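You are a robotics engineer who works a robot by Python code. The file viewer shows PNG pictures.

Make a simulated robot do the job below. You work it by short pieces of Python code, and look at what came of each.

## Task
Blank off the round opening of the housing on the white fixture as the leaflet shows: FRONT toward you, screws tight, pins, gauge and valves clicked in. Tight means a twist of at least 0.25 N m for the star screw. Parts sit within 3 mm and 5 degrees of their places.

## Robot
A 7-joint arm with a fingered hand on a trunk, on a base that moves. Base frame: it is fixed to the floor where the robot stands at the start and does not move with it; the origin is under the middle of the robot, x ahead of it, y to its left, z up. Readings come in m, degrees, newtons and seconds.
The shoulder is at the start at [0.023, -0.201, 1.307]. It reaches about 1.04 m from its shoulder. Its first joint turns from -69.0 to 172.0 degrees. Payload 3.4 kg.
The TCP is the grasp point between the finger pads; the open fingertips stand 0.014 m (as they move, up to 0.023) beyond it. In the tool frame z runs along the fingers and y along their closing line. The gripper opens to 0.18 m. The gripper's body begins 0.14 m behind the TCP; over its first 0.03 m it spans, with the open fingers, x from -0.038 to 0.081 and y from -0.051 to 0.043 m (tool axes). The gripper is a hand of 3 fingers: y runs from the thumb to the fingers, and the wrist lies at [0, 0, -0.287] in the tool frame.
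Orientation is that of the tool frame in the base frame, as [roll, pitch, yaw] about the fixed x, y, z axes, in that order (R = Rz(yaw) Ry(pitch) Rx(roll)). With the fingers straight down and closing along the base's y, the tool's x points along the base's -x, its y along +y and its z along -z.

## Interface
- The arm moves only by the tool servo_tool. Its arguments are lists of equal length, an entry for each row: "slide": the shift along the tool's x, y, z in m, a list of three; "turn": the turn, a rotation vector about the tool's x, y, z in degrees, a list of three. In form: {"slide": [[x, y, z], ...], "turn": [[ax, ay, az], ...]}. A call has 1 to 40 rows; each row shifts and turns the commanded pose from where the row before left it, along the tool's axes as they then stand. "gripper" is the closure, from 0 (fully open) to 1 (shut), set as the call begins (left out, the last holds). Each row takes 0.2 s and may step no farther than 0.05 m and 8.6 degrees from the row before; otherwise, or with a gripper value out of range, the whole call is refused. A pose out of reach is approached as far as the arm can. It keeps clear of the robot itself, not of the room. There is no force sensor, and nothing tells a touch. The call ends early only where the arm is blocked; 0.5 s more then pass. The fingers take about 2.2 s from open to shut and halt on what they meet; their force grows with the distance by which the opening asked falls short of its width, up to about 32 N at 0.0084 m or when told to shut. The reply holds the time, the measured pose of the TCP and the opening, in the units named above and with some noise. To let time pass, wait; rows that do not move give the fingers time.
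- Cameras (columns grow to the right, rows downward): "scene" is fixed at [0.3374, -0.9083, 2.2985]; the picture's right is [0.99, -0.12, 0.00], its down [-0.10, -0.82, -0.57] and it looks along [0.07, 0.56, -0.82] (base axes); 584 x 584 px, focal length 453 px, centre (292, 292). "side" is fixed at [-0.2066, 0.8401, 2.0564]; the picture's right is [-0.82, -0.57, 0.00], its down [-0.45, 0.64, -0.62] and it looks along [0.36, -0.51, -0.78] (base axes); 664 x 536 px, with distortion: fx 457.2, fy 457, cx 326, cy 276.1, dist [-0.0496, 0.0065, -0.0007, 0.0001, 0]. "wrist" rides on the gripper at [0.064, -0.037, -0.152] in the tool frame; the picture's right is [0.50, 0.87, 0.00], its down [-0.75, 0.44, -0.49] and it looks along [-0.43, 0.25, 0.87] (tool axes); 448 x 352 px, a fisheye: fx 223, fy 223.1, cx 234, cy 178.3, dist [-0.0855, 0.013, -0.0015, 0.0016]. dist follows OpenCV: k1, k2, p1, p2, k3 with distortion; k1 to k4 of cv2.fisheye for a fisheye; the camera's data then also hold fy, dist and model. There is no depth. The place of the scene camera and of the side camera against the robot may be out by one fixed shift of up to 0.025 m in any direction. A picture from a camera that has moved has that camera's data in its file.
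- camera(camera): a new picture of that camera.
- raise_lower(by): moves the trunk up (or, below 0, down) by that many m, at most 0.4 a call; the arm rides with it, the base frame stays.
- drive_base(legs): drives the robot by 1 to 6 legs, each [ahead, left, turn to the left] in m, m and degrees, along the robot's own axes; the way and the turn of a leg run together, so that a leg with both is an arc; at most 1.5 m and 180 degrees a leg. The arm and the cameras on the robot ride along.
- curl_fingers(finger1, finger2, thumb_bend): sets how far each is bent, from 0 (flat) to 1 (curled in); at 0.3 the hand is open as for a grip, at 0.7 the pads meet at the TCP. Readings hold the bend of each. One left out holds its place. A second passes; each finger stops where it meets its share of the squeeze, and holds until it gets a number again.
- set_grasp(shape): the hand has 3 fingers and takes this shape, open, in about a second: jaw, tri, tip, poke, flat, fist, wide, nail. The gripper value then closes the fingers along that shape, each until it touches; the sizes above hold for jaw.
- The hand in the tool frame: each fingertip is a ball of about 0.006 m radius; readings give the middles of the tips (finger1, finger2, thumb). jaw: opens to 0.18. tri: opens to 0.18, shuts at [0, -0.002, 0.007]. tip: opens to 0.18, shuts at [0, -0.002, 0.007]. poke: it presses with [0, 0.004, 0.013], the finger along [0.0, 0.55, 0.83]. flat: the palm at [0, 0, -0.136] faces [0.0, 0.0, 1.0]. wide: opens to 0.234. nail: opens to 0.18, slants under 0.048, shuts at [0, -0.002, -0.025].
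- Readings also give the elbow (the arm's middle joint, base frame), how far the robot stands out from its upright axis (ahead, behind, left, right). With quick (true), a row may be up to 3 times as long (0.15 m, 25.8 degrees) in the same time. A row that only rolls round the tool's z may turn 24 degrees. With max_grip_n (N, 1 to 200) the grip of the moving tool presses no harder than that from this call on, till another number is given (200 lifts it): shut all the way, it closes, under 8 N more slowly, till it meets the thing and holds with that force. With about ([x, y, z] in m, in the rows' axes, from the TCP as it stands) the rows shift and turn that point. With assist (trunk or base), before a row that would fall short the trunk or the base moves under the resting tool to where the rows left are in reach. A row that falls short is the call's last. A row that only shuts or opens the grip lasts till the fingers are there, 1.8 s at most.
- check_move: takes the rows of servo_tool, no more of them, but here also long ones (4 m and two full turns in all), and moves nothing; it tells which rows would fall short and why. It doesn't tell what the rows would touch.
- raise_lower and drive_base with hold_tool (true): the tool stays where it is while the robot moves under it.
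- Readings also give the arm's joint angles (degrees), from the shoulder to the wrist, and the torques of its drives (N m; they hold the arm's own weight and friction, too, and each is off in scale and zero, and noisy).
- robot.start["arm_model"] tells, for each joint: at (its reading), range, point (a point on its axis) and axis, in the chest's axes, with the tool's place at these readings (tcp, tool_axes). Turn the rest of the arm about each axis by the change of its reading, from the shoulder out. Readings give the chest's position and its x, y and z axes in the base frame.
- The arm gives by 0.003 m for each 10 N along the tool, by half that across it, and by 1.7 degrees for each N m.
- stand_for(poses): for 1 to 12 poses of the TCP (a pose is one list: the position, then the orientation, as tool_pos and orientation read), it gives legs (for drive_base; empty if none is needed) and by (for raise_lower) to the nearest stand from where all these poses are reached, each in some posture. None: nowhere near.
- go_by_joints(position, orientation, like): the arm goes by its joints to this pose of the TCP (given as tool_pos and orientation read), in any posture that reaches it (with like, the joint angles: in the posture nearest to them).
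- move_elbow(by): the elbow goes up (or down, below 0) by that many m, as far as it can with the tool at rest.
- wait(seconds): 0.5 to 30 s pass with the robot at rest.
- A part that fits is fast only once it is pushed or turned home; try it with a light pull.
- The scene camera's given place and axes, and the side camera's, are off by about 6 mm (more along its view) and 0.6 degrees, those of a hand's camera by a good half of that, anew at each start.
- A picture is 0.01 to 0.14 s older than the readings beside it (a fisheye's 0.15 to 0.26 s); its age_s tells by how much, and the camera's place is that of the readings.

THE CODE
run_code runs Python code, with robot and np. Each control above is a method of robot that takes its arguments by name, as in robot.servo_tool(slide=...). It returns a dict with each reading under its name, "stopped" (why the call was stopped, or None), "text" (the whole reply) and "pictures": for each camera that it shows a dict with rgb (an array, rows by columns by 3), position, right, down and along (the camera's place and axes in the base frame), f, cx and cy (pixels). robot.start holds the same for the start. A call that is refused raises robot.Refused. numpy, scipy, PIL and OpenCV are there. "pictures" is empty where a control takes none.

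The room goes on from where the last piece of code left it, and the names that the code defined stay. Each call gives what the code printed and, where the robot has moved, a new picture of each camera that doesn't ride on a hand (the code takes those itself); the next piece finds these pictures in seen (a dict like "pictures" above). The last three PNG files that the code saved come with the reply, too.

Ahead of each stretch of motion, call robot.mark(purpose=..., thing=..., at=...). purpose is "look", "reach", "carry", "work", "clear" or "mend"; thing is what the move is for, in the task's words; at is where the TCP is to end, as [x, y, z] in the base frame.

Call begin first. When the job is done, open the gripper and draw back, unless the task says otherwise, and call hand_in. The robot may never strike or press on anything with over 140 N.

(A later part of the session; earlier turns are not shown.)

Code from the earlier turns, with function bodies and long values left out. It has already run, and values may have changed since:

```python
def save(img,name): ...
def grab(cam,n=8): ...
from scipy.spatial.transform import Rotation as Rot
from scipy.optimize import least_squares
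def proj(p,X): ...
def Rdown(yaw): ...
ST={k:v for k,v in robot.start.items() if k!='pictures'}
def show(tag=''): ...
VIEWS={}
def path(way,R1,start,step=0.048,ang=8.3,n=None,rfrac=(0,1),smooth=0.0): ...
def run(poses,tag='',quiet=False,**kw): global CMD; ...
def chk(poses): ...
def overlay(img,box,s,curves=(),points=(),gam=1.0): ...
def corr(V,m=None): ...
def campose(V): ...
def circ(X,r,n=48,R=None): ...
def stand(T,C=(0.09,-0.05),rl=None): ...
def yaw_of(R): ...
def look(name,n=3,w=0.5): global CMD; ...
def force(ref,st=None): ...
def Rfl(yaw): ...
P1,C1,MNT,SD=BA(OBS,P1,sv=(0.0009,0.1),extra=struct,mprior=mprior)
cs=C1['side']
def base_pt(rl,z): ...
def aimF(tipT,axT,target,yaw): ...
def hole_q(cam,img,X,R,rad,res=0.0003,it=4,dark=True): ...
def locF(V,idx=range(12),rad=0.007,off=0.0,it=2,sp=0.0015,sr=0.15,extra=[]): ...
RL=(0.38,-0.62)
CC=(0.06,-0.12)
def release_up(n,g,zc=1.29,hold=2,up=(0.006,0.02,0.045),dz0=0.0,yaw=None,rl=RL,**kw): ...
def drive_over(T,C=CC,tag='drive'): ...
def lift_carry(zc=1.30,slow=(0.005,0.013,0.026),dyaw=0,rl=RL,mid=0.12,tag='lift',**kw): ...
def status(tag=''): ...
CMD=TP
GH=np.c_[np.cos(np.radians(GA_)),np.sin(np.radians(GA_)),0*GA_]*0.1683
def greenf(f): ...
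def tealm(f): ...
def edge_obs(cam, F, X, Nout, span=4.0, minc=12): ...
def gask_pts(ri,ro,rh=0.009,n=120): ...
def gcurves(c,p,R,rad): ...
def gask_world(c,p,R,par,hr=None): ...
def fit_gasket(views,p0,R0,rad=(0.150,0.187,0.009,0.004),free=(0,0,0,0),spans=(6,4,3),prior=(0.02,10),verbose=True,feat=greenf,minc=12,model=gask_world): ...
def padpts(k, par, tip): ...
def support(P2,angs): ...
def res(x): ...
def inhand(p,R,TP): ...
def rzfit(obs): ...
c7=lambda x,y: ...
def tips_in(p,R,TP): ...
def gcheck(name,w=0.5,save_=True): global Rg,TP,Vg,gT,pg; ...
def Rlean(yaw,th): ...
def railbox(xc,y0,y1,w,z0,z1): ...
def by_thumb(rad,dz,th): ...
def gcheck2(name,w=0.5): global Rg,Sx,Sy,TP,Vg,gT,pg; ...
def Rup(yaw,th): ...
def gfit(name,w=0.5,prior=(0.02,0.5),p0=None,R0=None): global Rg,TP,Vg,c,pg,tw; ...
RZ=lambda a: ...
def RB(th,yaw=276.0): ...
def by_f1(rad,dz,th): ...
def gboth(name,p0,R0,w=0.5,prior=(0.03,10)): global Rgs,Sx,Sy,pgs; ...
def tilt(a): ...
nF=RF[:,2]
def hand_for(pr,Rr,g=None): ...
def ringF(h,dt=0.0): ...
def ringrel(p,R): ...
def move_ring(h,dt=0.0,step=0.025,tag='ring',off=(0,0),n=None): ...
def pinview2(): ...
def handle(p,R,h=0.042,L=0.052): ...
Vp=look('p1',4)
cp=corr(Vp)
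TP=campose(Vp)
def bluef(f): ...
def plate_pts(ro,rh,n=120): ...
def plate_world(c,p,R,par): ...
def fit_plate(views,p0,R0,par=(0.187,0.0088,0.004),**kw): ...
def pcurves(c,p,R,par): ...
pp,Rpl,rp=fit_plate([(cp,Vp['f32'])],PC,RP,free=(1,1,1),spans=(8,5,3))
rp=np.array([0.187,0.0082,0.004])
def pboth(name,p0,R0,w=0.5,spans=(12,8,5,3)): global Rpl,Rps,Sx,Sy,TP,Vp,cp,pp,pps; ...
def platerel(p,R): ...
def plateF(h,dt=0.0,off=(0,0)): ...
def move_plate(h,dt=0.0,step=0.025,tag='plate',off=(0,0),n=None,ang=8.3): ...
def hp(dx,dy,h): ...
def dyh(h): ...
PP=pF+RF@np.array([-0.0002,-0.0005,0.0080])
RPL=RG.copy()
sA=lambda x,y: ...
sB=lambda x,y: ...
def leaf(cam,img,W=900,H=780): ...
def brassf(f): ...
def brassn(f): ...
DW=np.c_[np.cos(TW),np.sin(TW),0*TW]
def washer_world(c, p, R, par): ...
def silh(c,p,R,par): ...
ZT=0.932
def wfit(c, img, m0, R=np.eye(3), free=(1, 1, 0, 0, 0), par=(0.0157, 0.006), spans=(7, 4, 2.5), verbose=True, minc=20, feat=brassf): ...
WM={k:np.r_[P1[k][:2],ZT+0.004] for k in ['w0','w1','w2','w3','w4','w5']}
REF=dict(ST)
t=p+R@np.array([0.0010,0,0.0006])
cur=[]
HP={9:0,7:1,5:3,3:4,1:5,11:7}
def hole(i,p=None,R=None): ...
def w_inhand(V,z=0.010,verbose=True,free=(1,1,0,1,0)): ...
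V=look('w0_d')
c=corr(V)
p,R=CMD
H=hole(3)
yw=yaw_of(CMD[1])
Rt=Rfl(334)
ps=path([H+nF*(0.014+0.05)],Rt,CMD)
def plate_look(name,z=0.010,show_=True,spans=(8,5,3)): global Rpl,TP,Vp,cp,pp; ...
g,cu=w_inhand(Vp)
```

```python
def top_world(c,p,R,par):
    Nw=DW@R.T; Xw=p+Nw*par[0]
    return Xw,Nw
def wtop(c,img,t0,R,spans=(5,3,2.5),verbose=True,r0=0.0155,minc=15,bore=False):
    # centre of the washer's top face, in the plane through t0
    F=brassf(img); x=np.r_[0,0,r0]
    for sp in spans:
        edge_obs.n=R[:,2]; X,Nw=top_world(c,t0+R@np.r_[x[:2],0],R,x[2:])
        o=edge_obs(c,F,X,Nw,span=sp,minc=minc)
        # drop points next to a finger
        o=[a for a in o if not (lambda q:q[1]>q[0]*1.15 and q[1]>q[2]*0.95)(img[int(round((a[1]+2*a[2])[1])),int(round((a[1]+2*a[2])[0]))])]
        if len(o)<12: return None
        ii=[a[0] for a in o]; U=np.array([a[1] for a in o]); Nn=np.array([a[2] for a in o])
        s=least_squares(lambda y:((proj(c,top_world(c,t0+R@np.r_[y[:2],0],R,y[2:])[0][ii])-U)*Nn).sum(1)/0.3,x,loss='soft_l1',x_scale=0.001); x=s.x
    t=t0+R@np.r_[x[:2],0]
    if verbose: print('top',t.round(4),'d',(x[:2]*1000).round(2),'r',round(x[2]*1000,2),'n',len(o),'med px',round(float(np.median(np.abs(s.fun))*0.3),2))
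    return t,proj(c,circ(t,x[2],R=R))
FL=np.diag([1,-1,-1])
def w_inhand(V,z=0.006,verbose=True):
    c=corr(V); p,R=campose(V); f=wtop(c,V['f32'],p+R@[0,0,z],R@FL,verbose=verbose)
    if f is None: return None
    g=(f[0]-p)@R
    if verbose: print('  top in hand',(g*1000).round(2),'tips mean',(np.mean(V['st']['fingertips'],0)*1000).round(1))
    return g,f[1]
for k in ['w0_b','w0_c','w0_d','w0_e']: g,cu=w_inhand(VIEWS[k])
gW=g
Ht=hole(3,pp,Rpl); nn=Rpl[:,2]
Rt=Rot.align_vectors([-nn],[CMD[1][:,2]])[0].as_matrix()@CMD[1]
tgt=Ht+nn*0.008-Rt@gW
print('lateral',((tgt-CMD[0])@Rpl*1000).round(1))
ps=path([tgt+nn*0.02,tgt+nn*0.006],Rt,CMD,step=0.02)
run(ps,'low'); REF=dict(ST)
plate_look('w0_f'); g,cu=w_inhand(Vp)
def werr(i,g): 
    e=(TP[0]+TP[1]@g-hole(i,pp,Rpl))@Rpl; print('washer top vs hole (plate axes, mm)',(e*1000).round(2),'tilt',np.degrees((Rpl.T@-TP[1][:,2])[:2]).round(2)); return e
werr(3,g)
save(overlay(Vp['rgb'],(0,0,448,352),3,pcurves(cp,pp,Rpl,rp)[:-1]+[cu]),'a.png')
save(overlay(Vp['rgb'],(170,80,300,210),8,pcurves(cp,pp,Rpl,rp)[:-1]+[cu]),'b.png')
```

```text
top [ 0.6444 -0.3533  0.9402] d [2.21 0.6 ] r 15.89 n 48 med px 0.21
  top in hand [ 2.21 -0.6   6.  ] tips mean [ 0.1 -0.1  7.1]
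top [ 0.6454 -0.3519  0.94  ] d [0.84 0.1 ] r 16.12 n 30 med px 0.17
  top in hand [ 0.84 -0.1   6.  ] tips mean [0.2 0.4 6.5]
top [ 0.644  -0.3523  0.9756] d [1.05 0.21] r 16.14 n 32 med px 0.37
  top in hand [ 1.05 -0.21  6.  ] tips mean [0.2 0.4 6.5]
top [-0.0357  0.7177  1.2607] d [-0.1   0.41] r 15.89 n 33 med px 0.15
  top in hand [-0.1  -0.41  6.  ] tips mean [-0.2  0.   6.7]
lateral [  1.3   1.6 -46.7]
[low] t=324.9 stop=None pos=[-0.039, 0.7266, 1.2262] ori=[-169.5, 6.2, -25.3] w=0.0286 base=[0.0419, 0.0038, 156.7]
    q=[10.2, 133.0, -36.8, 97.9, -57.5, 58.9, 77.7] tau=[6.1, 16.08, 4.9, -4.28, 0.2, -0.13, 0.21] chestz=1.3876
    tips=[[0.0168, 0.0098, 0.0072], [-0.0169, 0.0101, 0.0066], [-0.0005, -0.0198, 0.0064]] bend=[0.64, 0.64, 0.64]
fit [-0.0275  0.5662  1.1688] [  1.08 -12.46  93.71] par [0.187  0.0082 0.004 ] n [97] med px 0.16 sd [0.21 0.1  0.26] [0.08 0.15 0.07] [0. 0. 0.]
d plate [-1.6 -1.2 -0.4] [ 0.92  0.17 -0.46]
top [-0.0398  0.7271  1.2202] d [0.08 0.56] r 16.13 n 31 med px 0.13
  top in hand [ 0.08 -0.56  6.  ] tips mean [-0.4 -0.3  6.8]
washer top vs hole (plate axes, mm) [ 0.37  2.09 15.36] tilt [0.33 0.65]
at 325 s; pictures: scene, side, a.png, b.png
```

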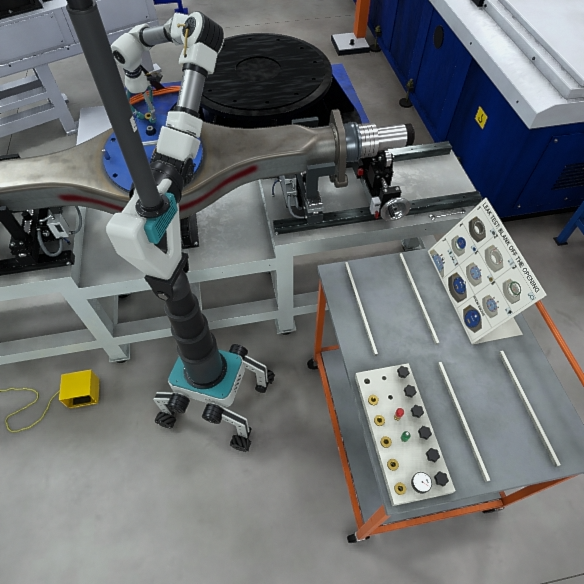

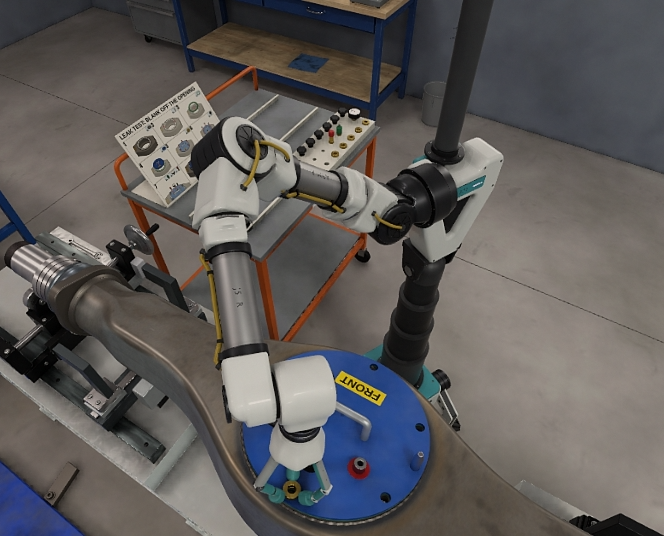

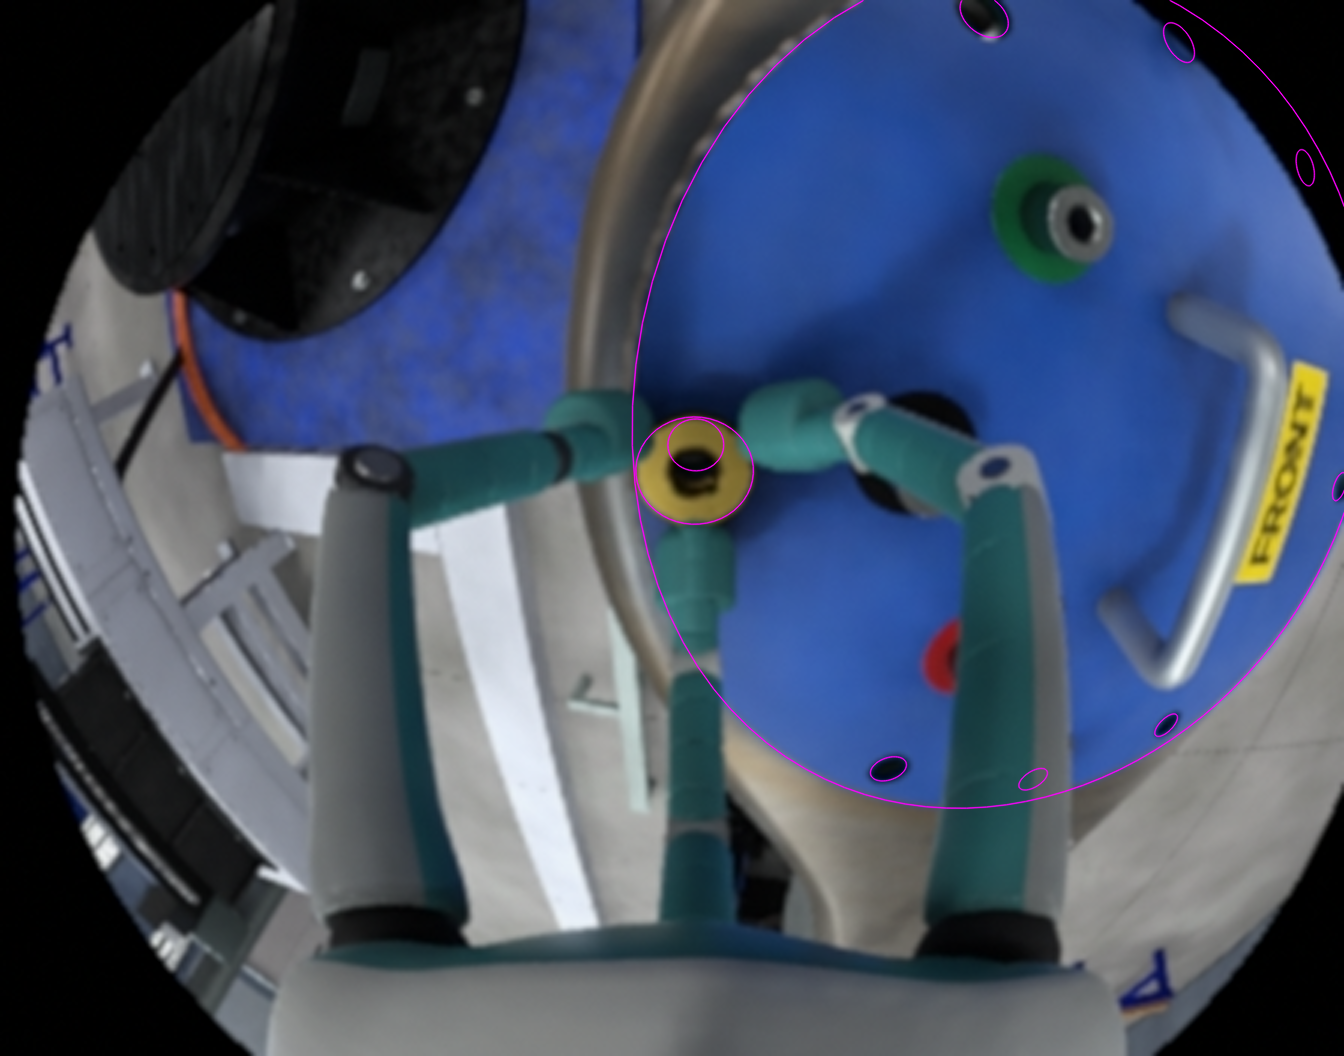

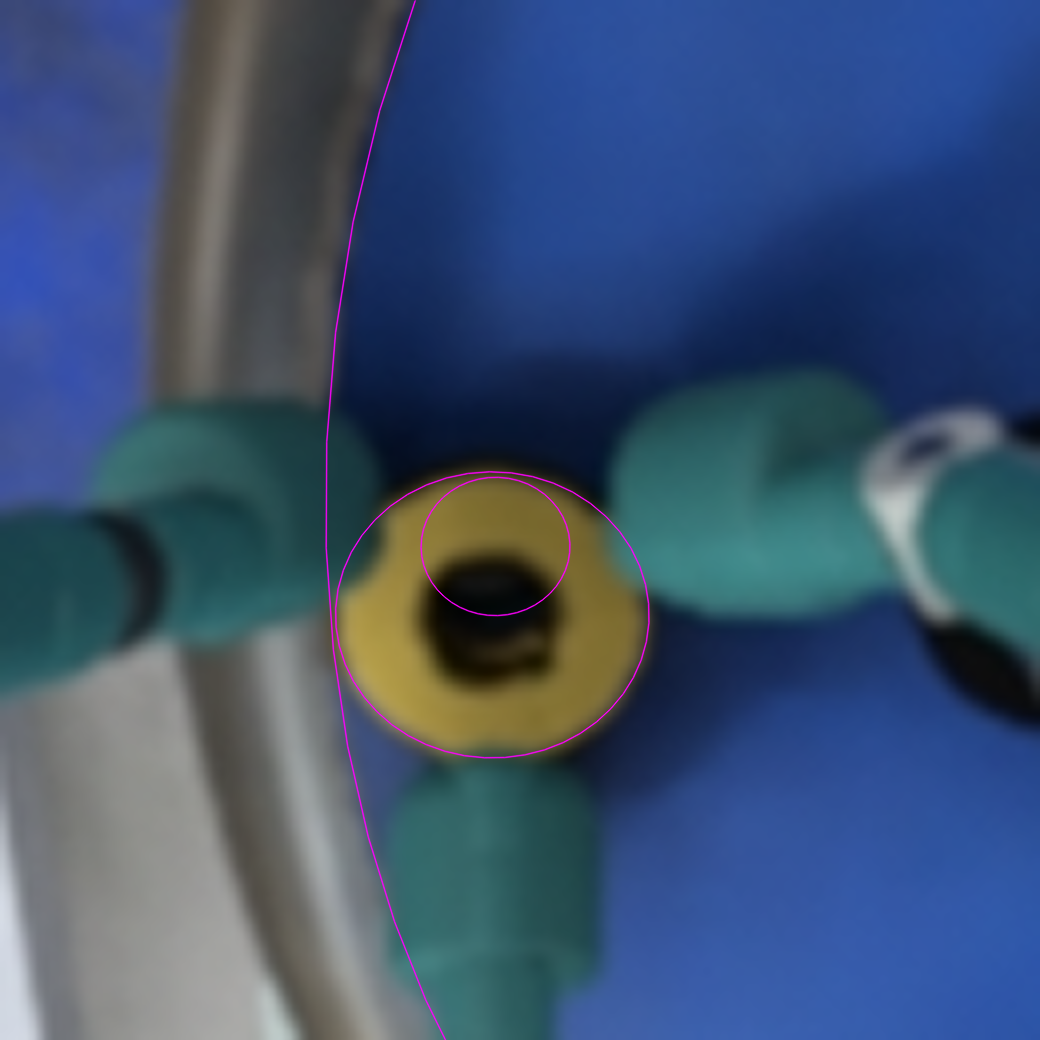

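```python
im=Vp['f32']; yy,xx=np.mgrid[:352,:448]
dark=(np.mean([VIEWS[k]['f32'].mean(2) for k in VIEWS],0)<12)
rr=np.hypot(xx-234,yy-178.3); print('vignette r',np.percentile(rr[dark],1),rr[~dark].max())
_edge_obs0=edge_obs if not hasattr(edge_obs,'wrapped') else _edge_obs0
def edge_obs(cam,F,X,Nout,span=4.0,minc=12):
    _edge_obs0.n=edge_obs.n
    o=_edge_obs0(cam,F,X,Nout,span,minc)
    if F.shape[1]==448: o=[a for a in o if np.hypot(a[1][0]-234,a[1][1]-178.3)<221]
    return o
edge_obs.wrapped=True
for k in ['w0_e','w0_f']:
    Vq=VIEWS[k]; cq=corr(Vq); TP=campose(Vq)
    for pr in [(0.004,0.4),(0.004,0.02)]:
        pp,Rpl,_=fit_plate([(cq,Vq['f32'])],PP,RPL,par=rp,spans=(6,4,3),prior=pr)
        print('   d plate',((pp-PP)*1000).round(1),Rot.from_matrix(RPL.T@Rpl).as_rotvec(degrees=True).round(2)); werr(3,g)
    pp,Rpl,_=fit_plate([(cq,Vq['f32'])],PP,RPL,par=rp,spans=(6,4,3),prior=(0.004,0.4),free=(0,1,0)); werr(3,g)
    edge_obs.n=Rpl[:,2]; o=edge_obs(cq,bluef(Vq['f32']),*plate_world(cq,pp,Rpl,rp),span=3)
    save(overlay(Vq['rgb'],(0,0,448,352),3,[],[a[1] for a in o]),'a.png' if k=='w0_e' else 'b.png')
```

```text
vignette r 161.6312645583506 230.27741964856216
fit [-0.0267  0.5665  1.1714] [  0.42 -12.33  94.06] par [0.187  0.0082 0.004 ] n [132] med px 0.18 sd [0.15 0.1  0.2 ] [0.07 0.11 0.05] [0. 0. 0.]
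   d plate [-0.8 -0.9  2.2] [ 0.34  0.31 -0.12]
washer top vs hole (plate axes, mm) [-1.21 -1.56 54.98] tilt [-0.43  0.12]
fit [-0.0268  0.5663  1.172 ] [  0.07 -12.59  94.18] par [0.187  0.0082 0.004 ] n [131] med px 0.19 sd [0.14 0.11 0.15] [0.06 0.02 0.02] [0. 0. 0.]
   d plate [-1.  -1.1  2.8] [ 0.01  0.05 -0.  ]
washer top vs hole (plate axes, mm) [-0.93 -2.4  53.57] tilt [-0.17 -0.21]
fit [-0.0267  0.5665  1.1713] [  0.43 -12.32  94.11] par [0.187  0.0085 0.004 ] n [134] med px 0.18 sd [0.15 0.1  0.2 ] [0.07 0.11 0.05] [0.   0.12 0.  ]
washer top vs hole (plate axes, mm) [-1.24 -1.71 55.03] tilt [-0.43  0.14]
fit [-0.0281  0.5662  1.1698] [  0.4  -12.35  94.08] par [0.187  0.0082 0.004 ] n [86] med px 0.11 sd [0.22 0.1  0.32] [0.07 0.19 0.07] [0. 0. 0.]
   d plate [-2.2 -1.2  0.6] [ 0.33  0.29 -0.1 ]
washer top vs hole (plate axes, mm) [ 0.09  0.34 14.72] tilt [0.22 0.05]
fit [-0.0281  0.5659  1.1705] [  0.06 -12.59  94.18] par [0.187  0.0082 0.004 ] n [85] med px 0.2 sd [0.18 0.11 0.17] [0.06 0.02 0.02] [0. 0. 0.]
   d plate [-2.2 -1.5  1.3] [0.01 0.05 0.  ]
washer top vs hole (plate axes, mm) [ 0.26 -0.07 13.31] tilt [ 0.46 -0.27]
fit [-0.0278  0.5662  1.1695] [  0.67 -12.39  93.94] par [0.187  0.0083 0.004 ] n [87] med px 0.11 sd [0.23 0.1  0.33] [0.07 0.2  0.07] [0.   0.14 0.  ]
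washer top vs hole (plate axes, mm) [ 0.19  1.07 14.97] tilt [0.25 0.29]
at 325 s; pictures: a.png, b.png
```

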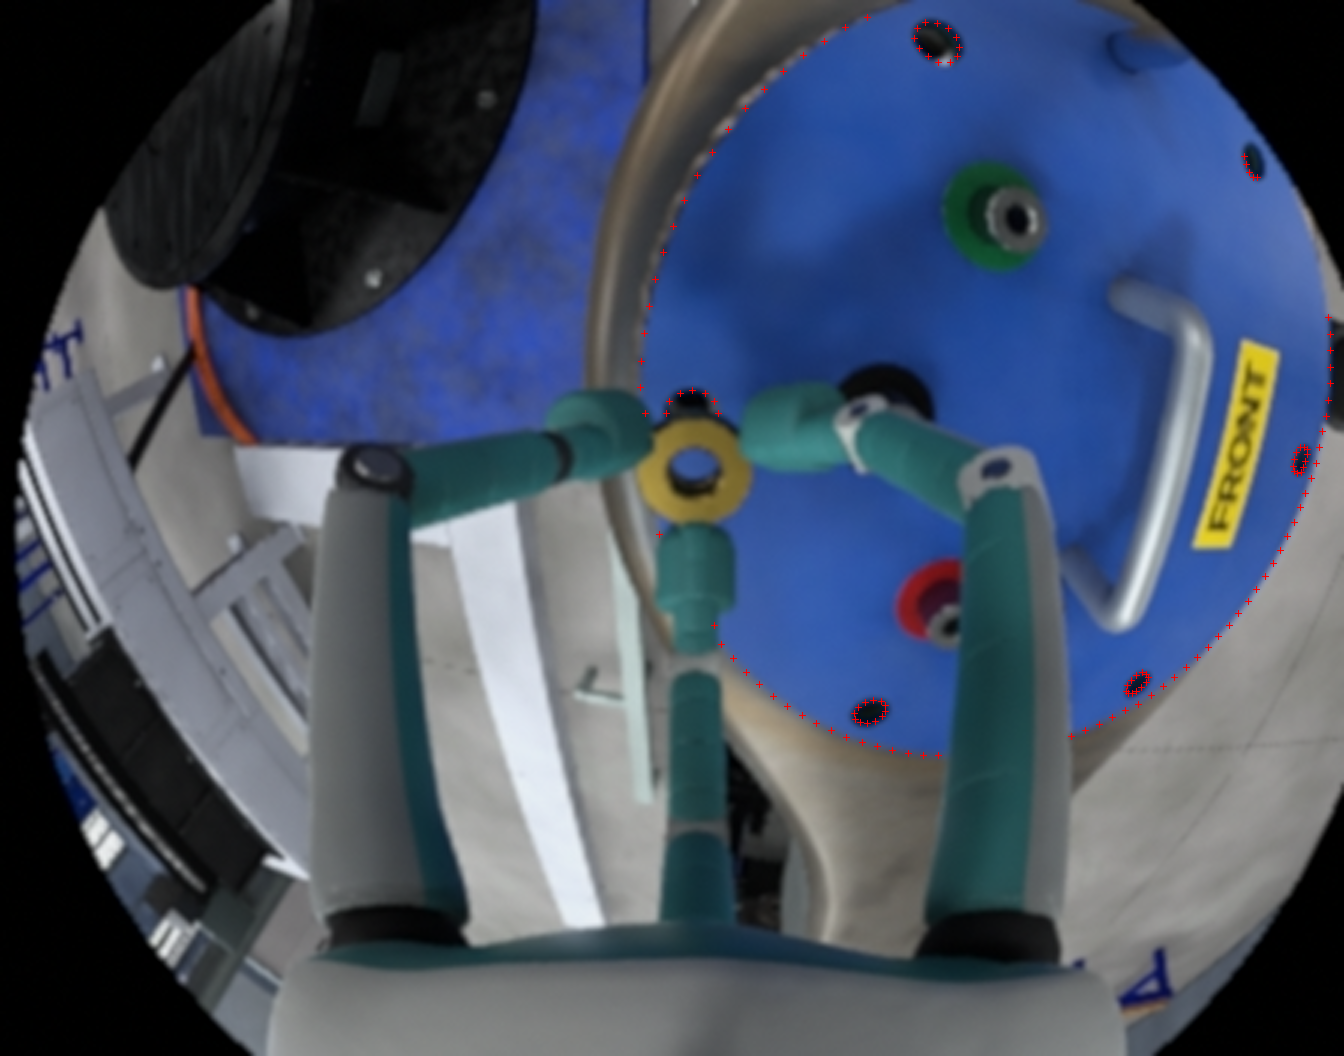

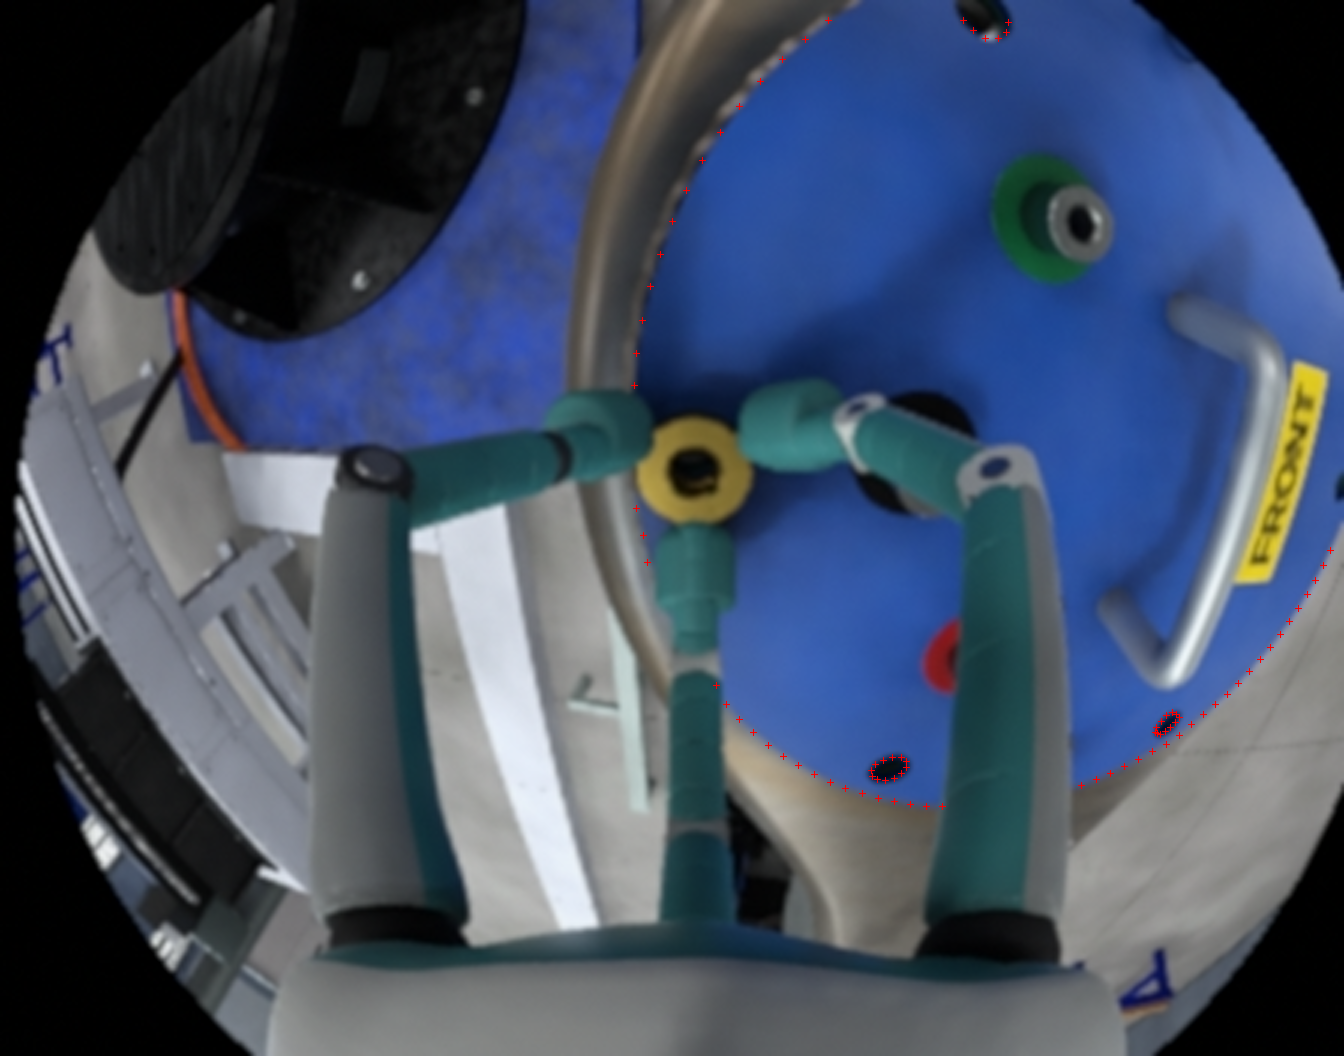

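```python
def plate_look(name,spans=(8,5,3),w=0.5):
    global Vp,cp,TP,pp,Rpl
    Vp=look(name,w=w); cp=corr(Vp); TP=campose(Vp)
    pp,Rpl,_=fit_plate([(cp,Vp['f32'])],PP,RPL,par=rp,spans=spans,prior=(0.004,0.1))
    print('d plate',((pp-PP)*1000).round(1),Rot.from_matrix(RPL.T@Rpl).as_rotvec(degrees=True).round(2))
p,R=CMD; d=RPL@np.array([-0.0002,-0.0004,0])
run([(p+d-nF*h,R) for h in (0.003,0.0052,0.0065)],'set')
print(RPL.T@force(REF)[:3])
plate_look('w0_g'); g,cu=w_inhand(Vp); werr(3,g); print(RPL.T@force(REF)[:3],ST['grip_width'])
save(overlay(Vp['rgb'],(170,80,300,210),8,pcurves(cp,pp,Rpl,rp)[:-1]+[cu]),'b.png')
Sx=grab('side',4); u=proj(cs,hole(3)[None])[0].astype(int)
save(overlay(Sx['rgb'],(u[0]-40,u[1]-40,u[0]+40,u[1]+30),12,[proj(cs,circ(hole(3)+nF*0.008,0.016,R=RPL))]),'a.png')
```

```text
[set] t=326.3 stop=None pos=[-0.0365, 0.7263, 1.2274] ori=[-169.4, 6.3, -25.1] w=0.0243 base=[0.0419, 0.0038, 156.7]
    q=[10.3, 132.6, -37.1, 97.6, -57.6, 58.6, 77.4] tau=[1.77, 12.06, 1.89, -2.47, -0.32, -0.05, 0.15] chestz=1.3886
    tips=[[0.0134, 0.0074, 0.0066], [-0.0129, 0.009, 0.0068], [0.0001, -0.015, 0.0057]] bend=[0.67, 0.66, 0.65]
[ 0.5092 -0.2394 11.1079]
fit [-0.0262  0.5664  1.1699] [  0.14 -12.37  94.14] par [0.187  0.0082 0.004 ] n [86] med px 0.14 sd [0.19 0.1  0.23] [0.07 0.11 0.06] [0. 0. 0.]
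d plate [-0.4 -0.9  0.7] [ 0.08  0.27 -0.04]
top [-0.0344  0.7284  1.2207] d [1.13 2.32] r 15.5 n 22 med px 0.09
  top in hand [ 1.13 -2.32  6.  ] tips mean [-0.5  0.   6. ]
washer top vs hole (plate axes, mm) [ 0.92 -3.49 14.92] tilt [-0.04 -0.31]
[ 0.8361 -0.4866 12.6951] 0.0235
at 328 s; pictures: scene, side, b.png, a.png
```

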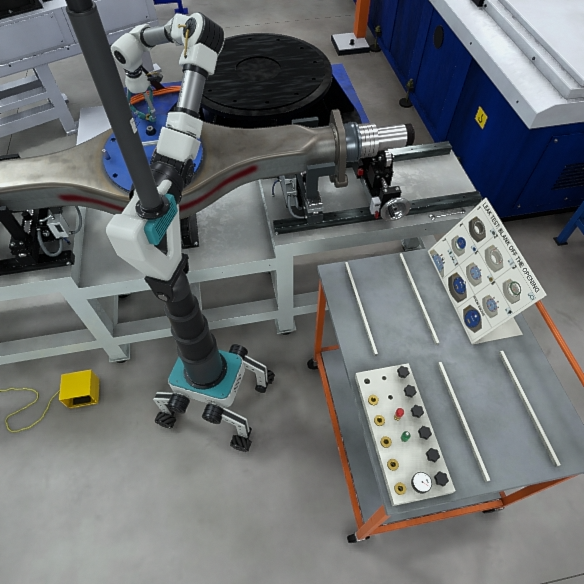

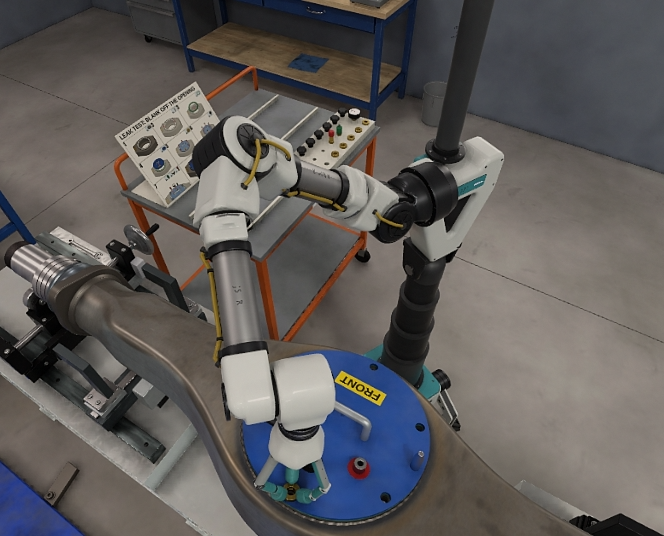

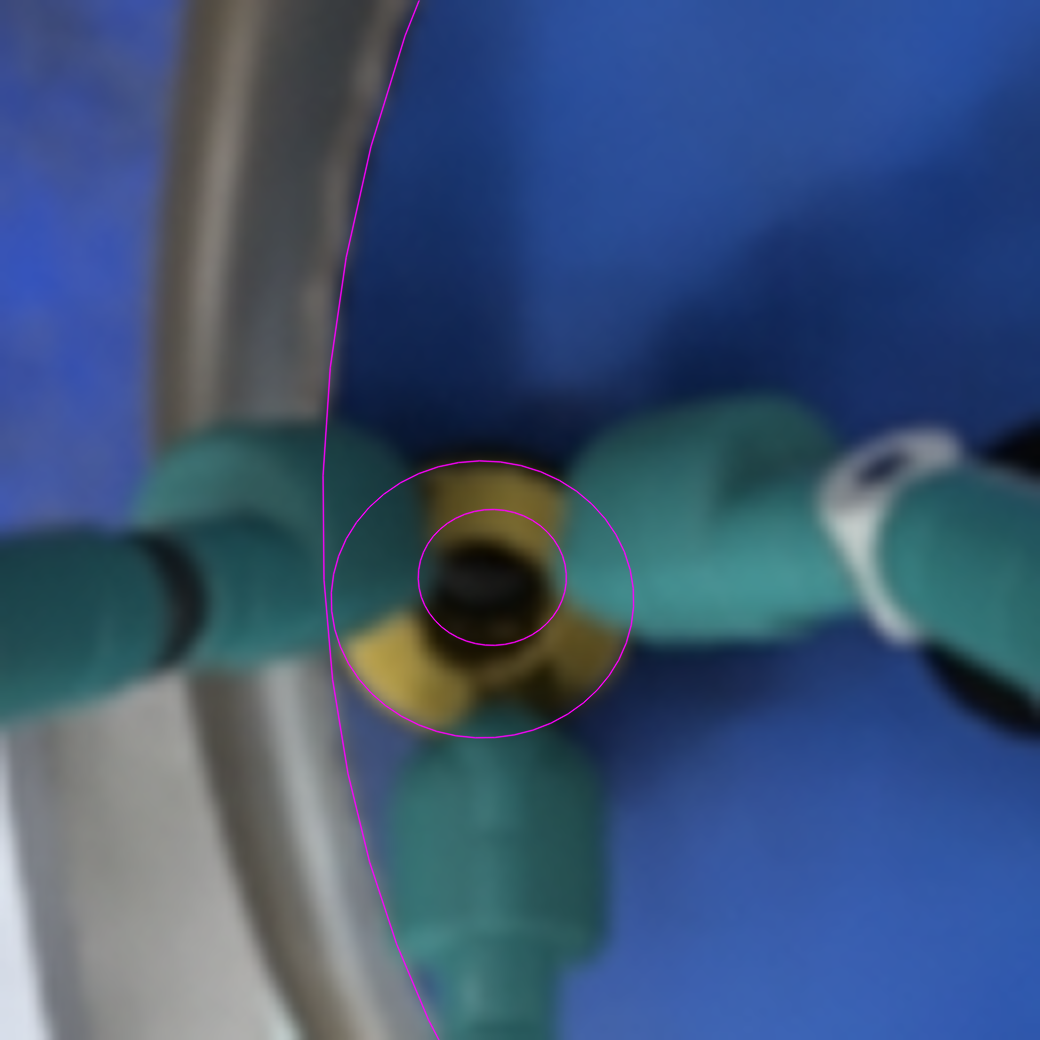

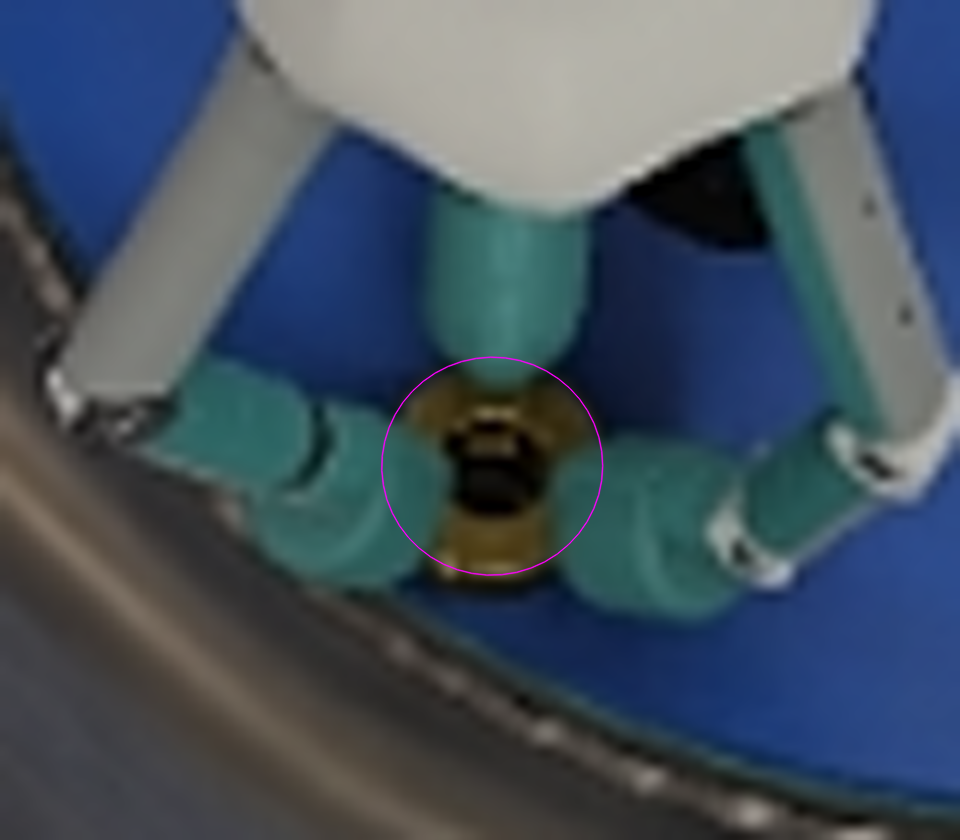

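```python
p,R=CMD
robot.mark(purpose='clear',thing='washer',at=list(p+nF*0.045))
# commanded pose is 6.5 mm under the measured one: take that back first
ps=[(p+nF*d,R) for d in (0.004,0.010,0.018)]
run(ps,'off',gripper=0.88,quiet=True)
p1=CMD[0]
run([(p1+nF*d,R) for d in (0.012,0.028,0.04)],'off2',gripper=0.72)
plate_look('w0_h'); print(RPL.T@force(REF)[:3])
t,cu=wtop(cp,Vp['f32'],hole(3,pp,Rpl)+Rpl[:,2]*0.008,Rpl)
save(overlay(Vp['rgb'],(170,80,300,210),8,pcurves(cp,pp,Rpl,rp)[:-1]+[cu]),'b.png')
Sx=grab('side',6); u=proj(cs,hole(3)[None])[0].astype(int)
save(overlay(Sx['rgb'],(u[0]-40,u[1]-40,u[0]+40,u[1]+30),12,[proj(cs,circ(hole(3)+nF*0.008,0.016,R=RPL))]),'a.png')
```

```text
[off2] t=330.5 stop=None pos=[-0.0374, 0.7147, 1.2778] ori=[-169.4, 6.2, -25.2] w=0.0498 base=[0.0418, 0.0038, 156.7]
    q=[14.2, 135.2, -34.1, 97.0, -56.2, 65.7, 76.9] tau=[5.05, 14.97, 5.62, -5.17, 0.2, 0.05, 0.21] chestz=1.3872
    tips=[[0.0268, 0.016, 0.008], [-0.0281, 0.016, 0.0064], [0.001, -0.0314, 0.0073]] bend=[0.59, 0.59, 0.59]
fit [-0.0265  0.5666  1.1705] [  0.14 -12.31  94.22] par [0.187  0.0082 0.004 ] n [145] med px 0.17 sd [0.15 0.1  0.18] [0.07 0.09 0.05] [0. 0. 0.]
d plate [-0.6 -0.8  1.3] [0.09 0.33 0.03]
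[ 0.2787 -0.4299  1.2497]
top [-0.0382  0.7289  1.2142] d [ 0.06 -0.26] r 16.07 n 48 med px 0.17
at 331 s; pictures: scene, side, b.png, a.png
```

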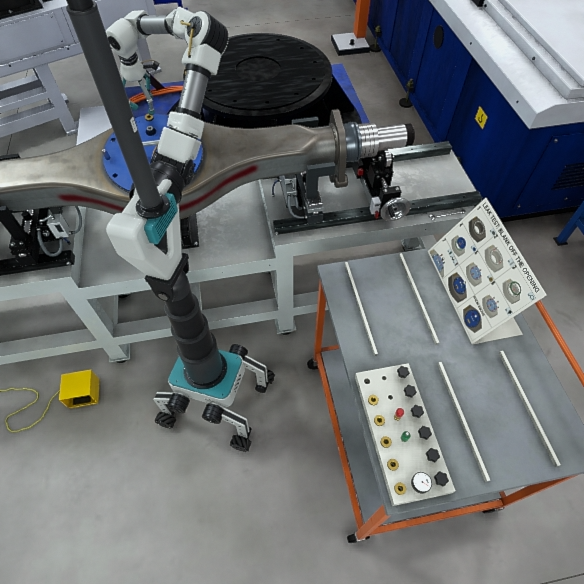

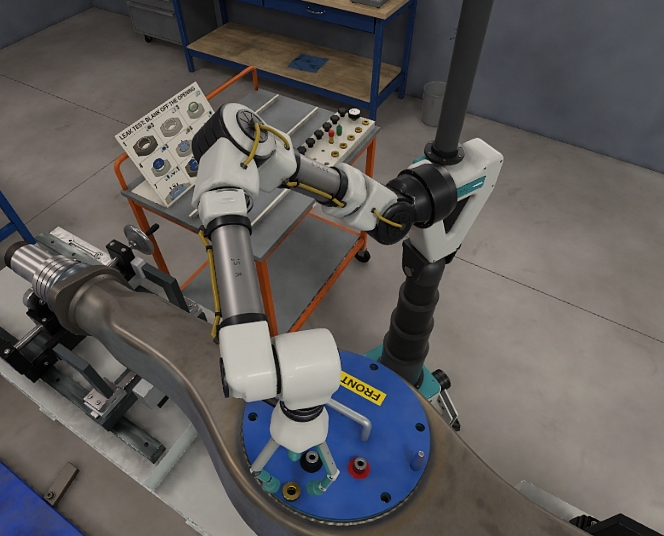

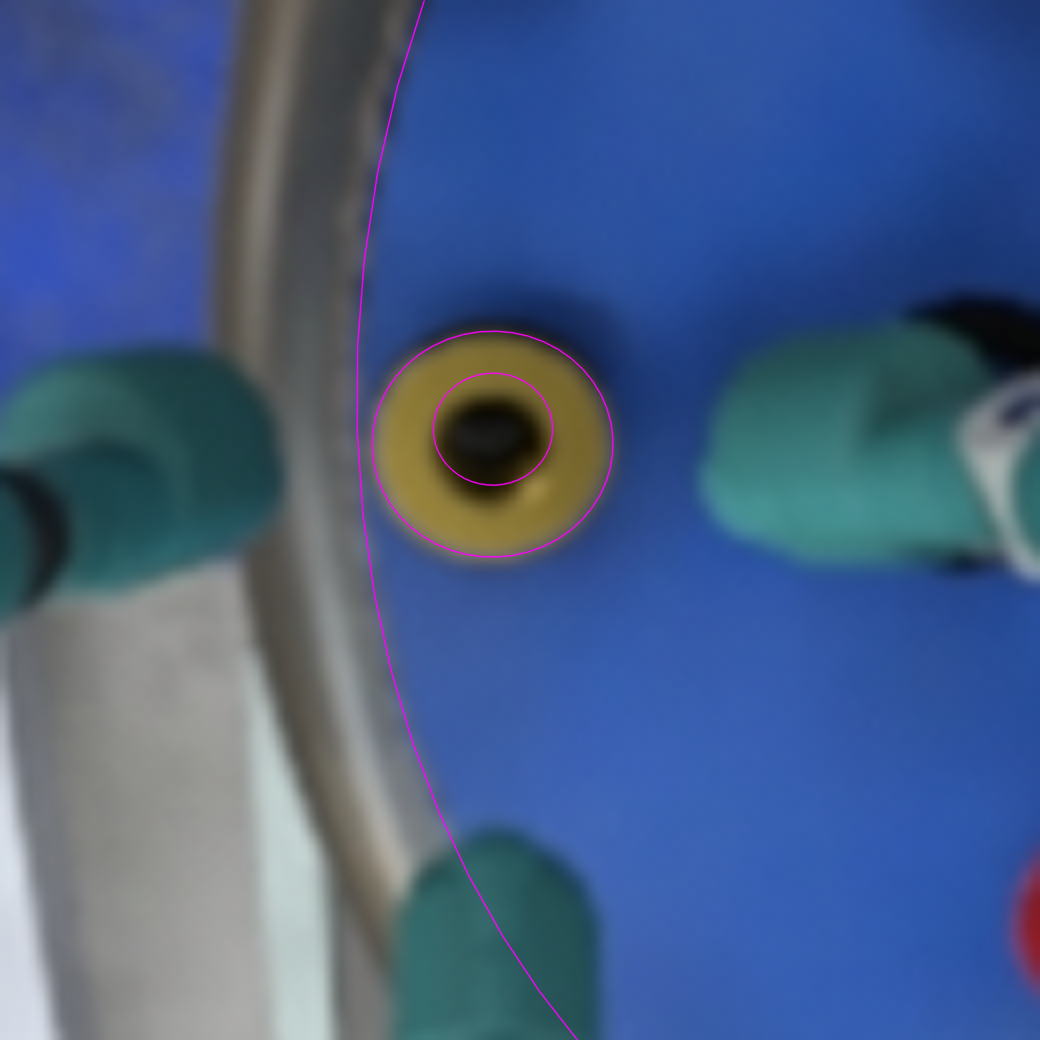

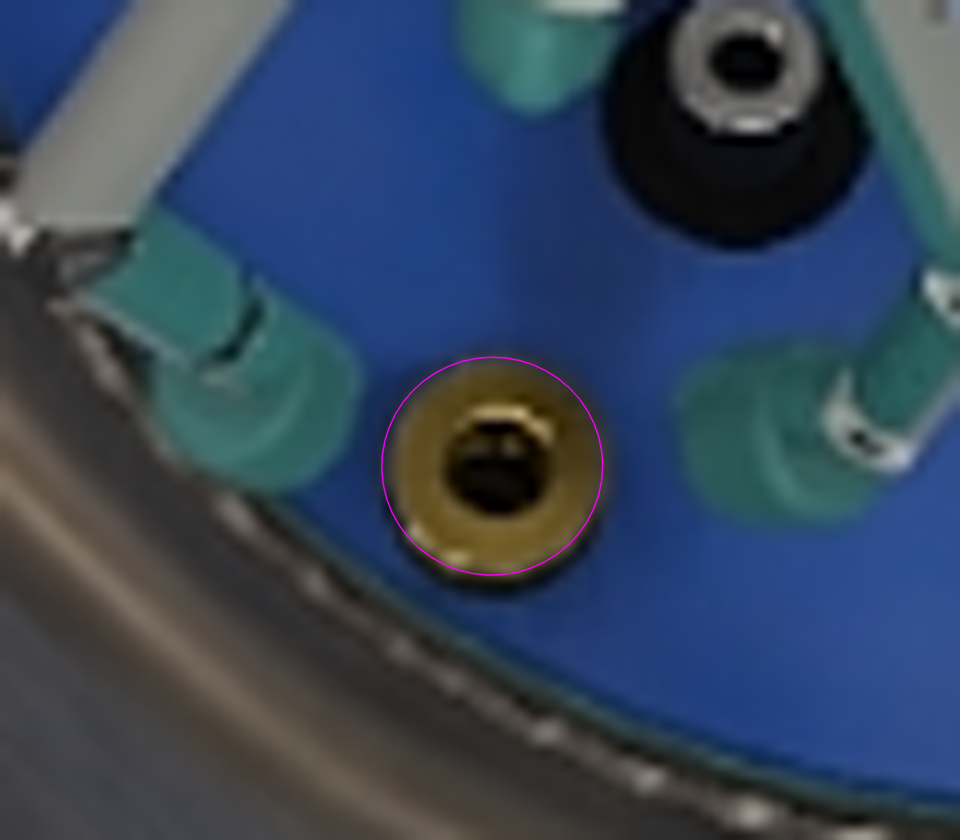

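```python
def to_tray(k,yaw=214,zh=0.995,g=0.76,thing='washer',zend=ZT+0.012,rise=True):
    global V,c
    T=P1[k]; robot.mark(purpose='reach',thing=thing,at=[T[0],T[1],zend])
    if rise:
        h=stand(T,C=CC,rl=RL)[2]; dh=(h-ST['robot x, y, heading'][2]+180)%360-180
        run(path([base_pt(RL,1.30)],Rdown(yaw-dh),CMD),'up',quiet=True)
    drive_over(T)
    run(path([[T[0],T[1],zh+0.08],[T[0],T[1],zh]],Rdown(yaw),CMD,smooth=0.05,rfrac=(0,0.8)),'down',quiet=True,gripper=g)
    V=look(k+'_a'); c=corr(V)
def grasp_washer(k,yaw=214,dz=0.0112):
    global REF,V,c
    t,cu=wtop(c,V['f32'],np.r_[P1[k][:2],ZT+0.0075],np.eye(3),spans=(7,4,2.5))
    R=Rdown(yaw); tgt=np.r_[t[:2],ZT+dz]-R@np.array([0.0005,-0.0002,0])
    ps=path([tgt+[0,0,0.02],tgt+[0,0,0.006]],R,CMD,step=0.02)+[(tgt+[0,0,0.0025],R),(tgt,R)]
    REF=dict(ST); run(ps,'round washer',quiet=True); print('z',ST['tool_pos'],'F',force(REF))
    return cu
to_tray('w1'); cu=grasp_washer('w1')
V2=look('w1_b'); print(CMD[0],force(REF)); w_inhand(V2,z=CMD[0][2]-ZT-0.0075)
save(overlay(V['rgb'],(120,0,360,240),4,[cu]),'a.png'); save(overlay(V2['rgb'],(120,0,360,240),4),'b.png')
```

```text
[drive] t=337.9 stop=None pos=[0.6475, -0.4171, 1.3004] ori=[-179.8, 0.0, -146.4] w=0.0498 base=[0.0037, -0.0891, 31.5]
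    q=[2.9, 130.2, -24.6, 80.0, -46.8, 80.7, 64.2] tau=[7.81, 17.76, 5.02, -4.71, 0.36, 0.12, 0.25] chestz=1.388
    tips=[[0.0268, 0.016, 0.008], [-0.0281, 0.016, 0.0064], [0.001, -0.0314, 0.0073]] bend=[0.59, 0.59, 0.59]
top [ 0.6498 -0.4169  0.9395] d [0.44 0.23] r 15.7 n 48 med px 0.2
z [0.6487, -0.4153, 0.9453] F [-1.26 -0.69  9.81 -0.02 -0.01  0.  ]
[ 0.6501 -0.4152  0.9445] [-1.71 -1.08 10.64  0.03  0.02  0.03]
top [ 0.6501 -0.4173  0.9395] d [1.2  1.84] r 15.89 n 48 med px 0.21
  top in hand [ 1.2  -1.84  5.  ] tips mean [ 0.3 -0.   6.8]
at 343 s; pictures: scene, side, a.png, b.png
```

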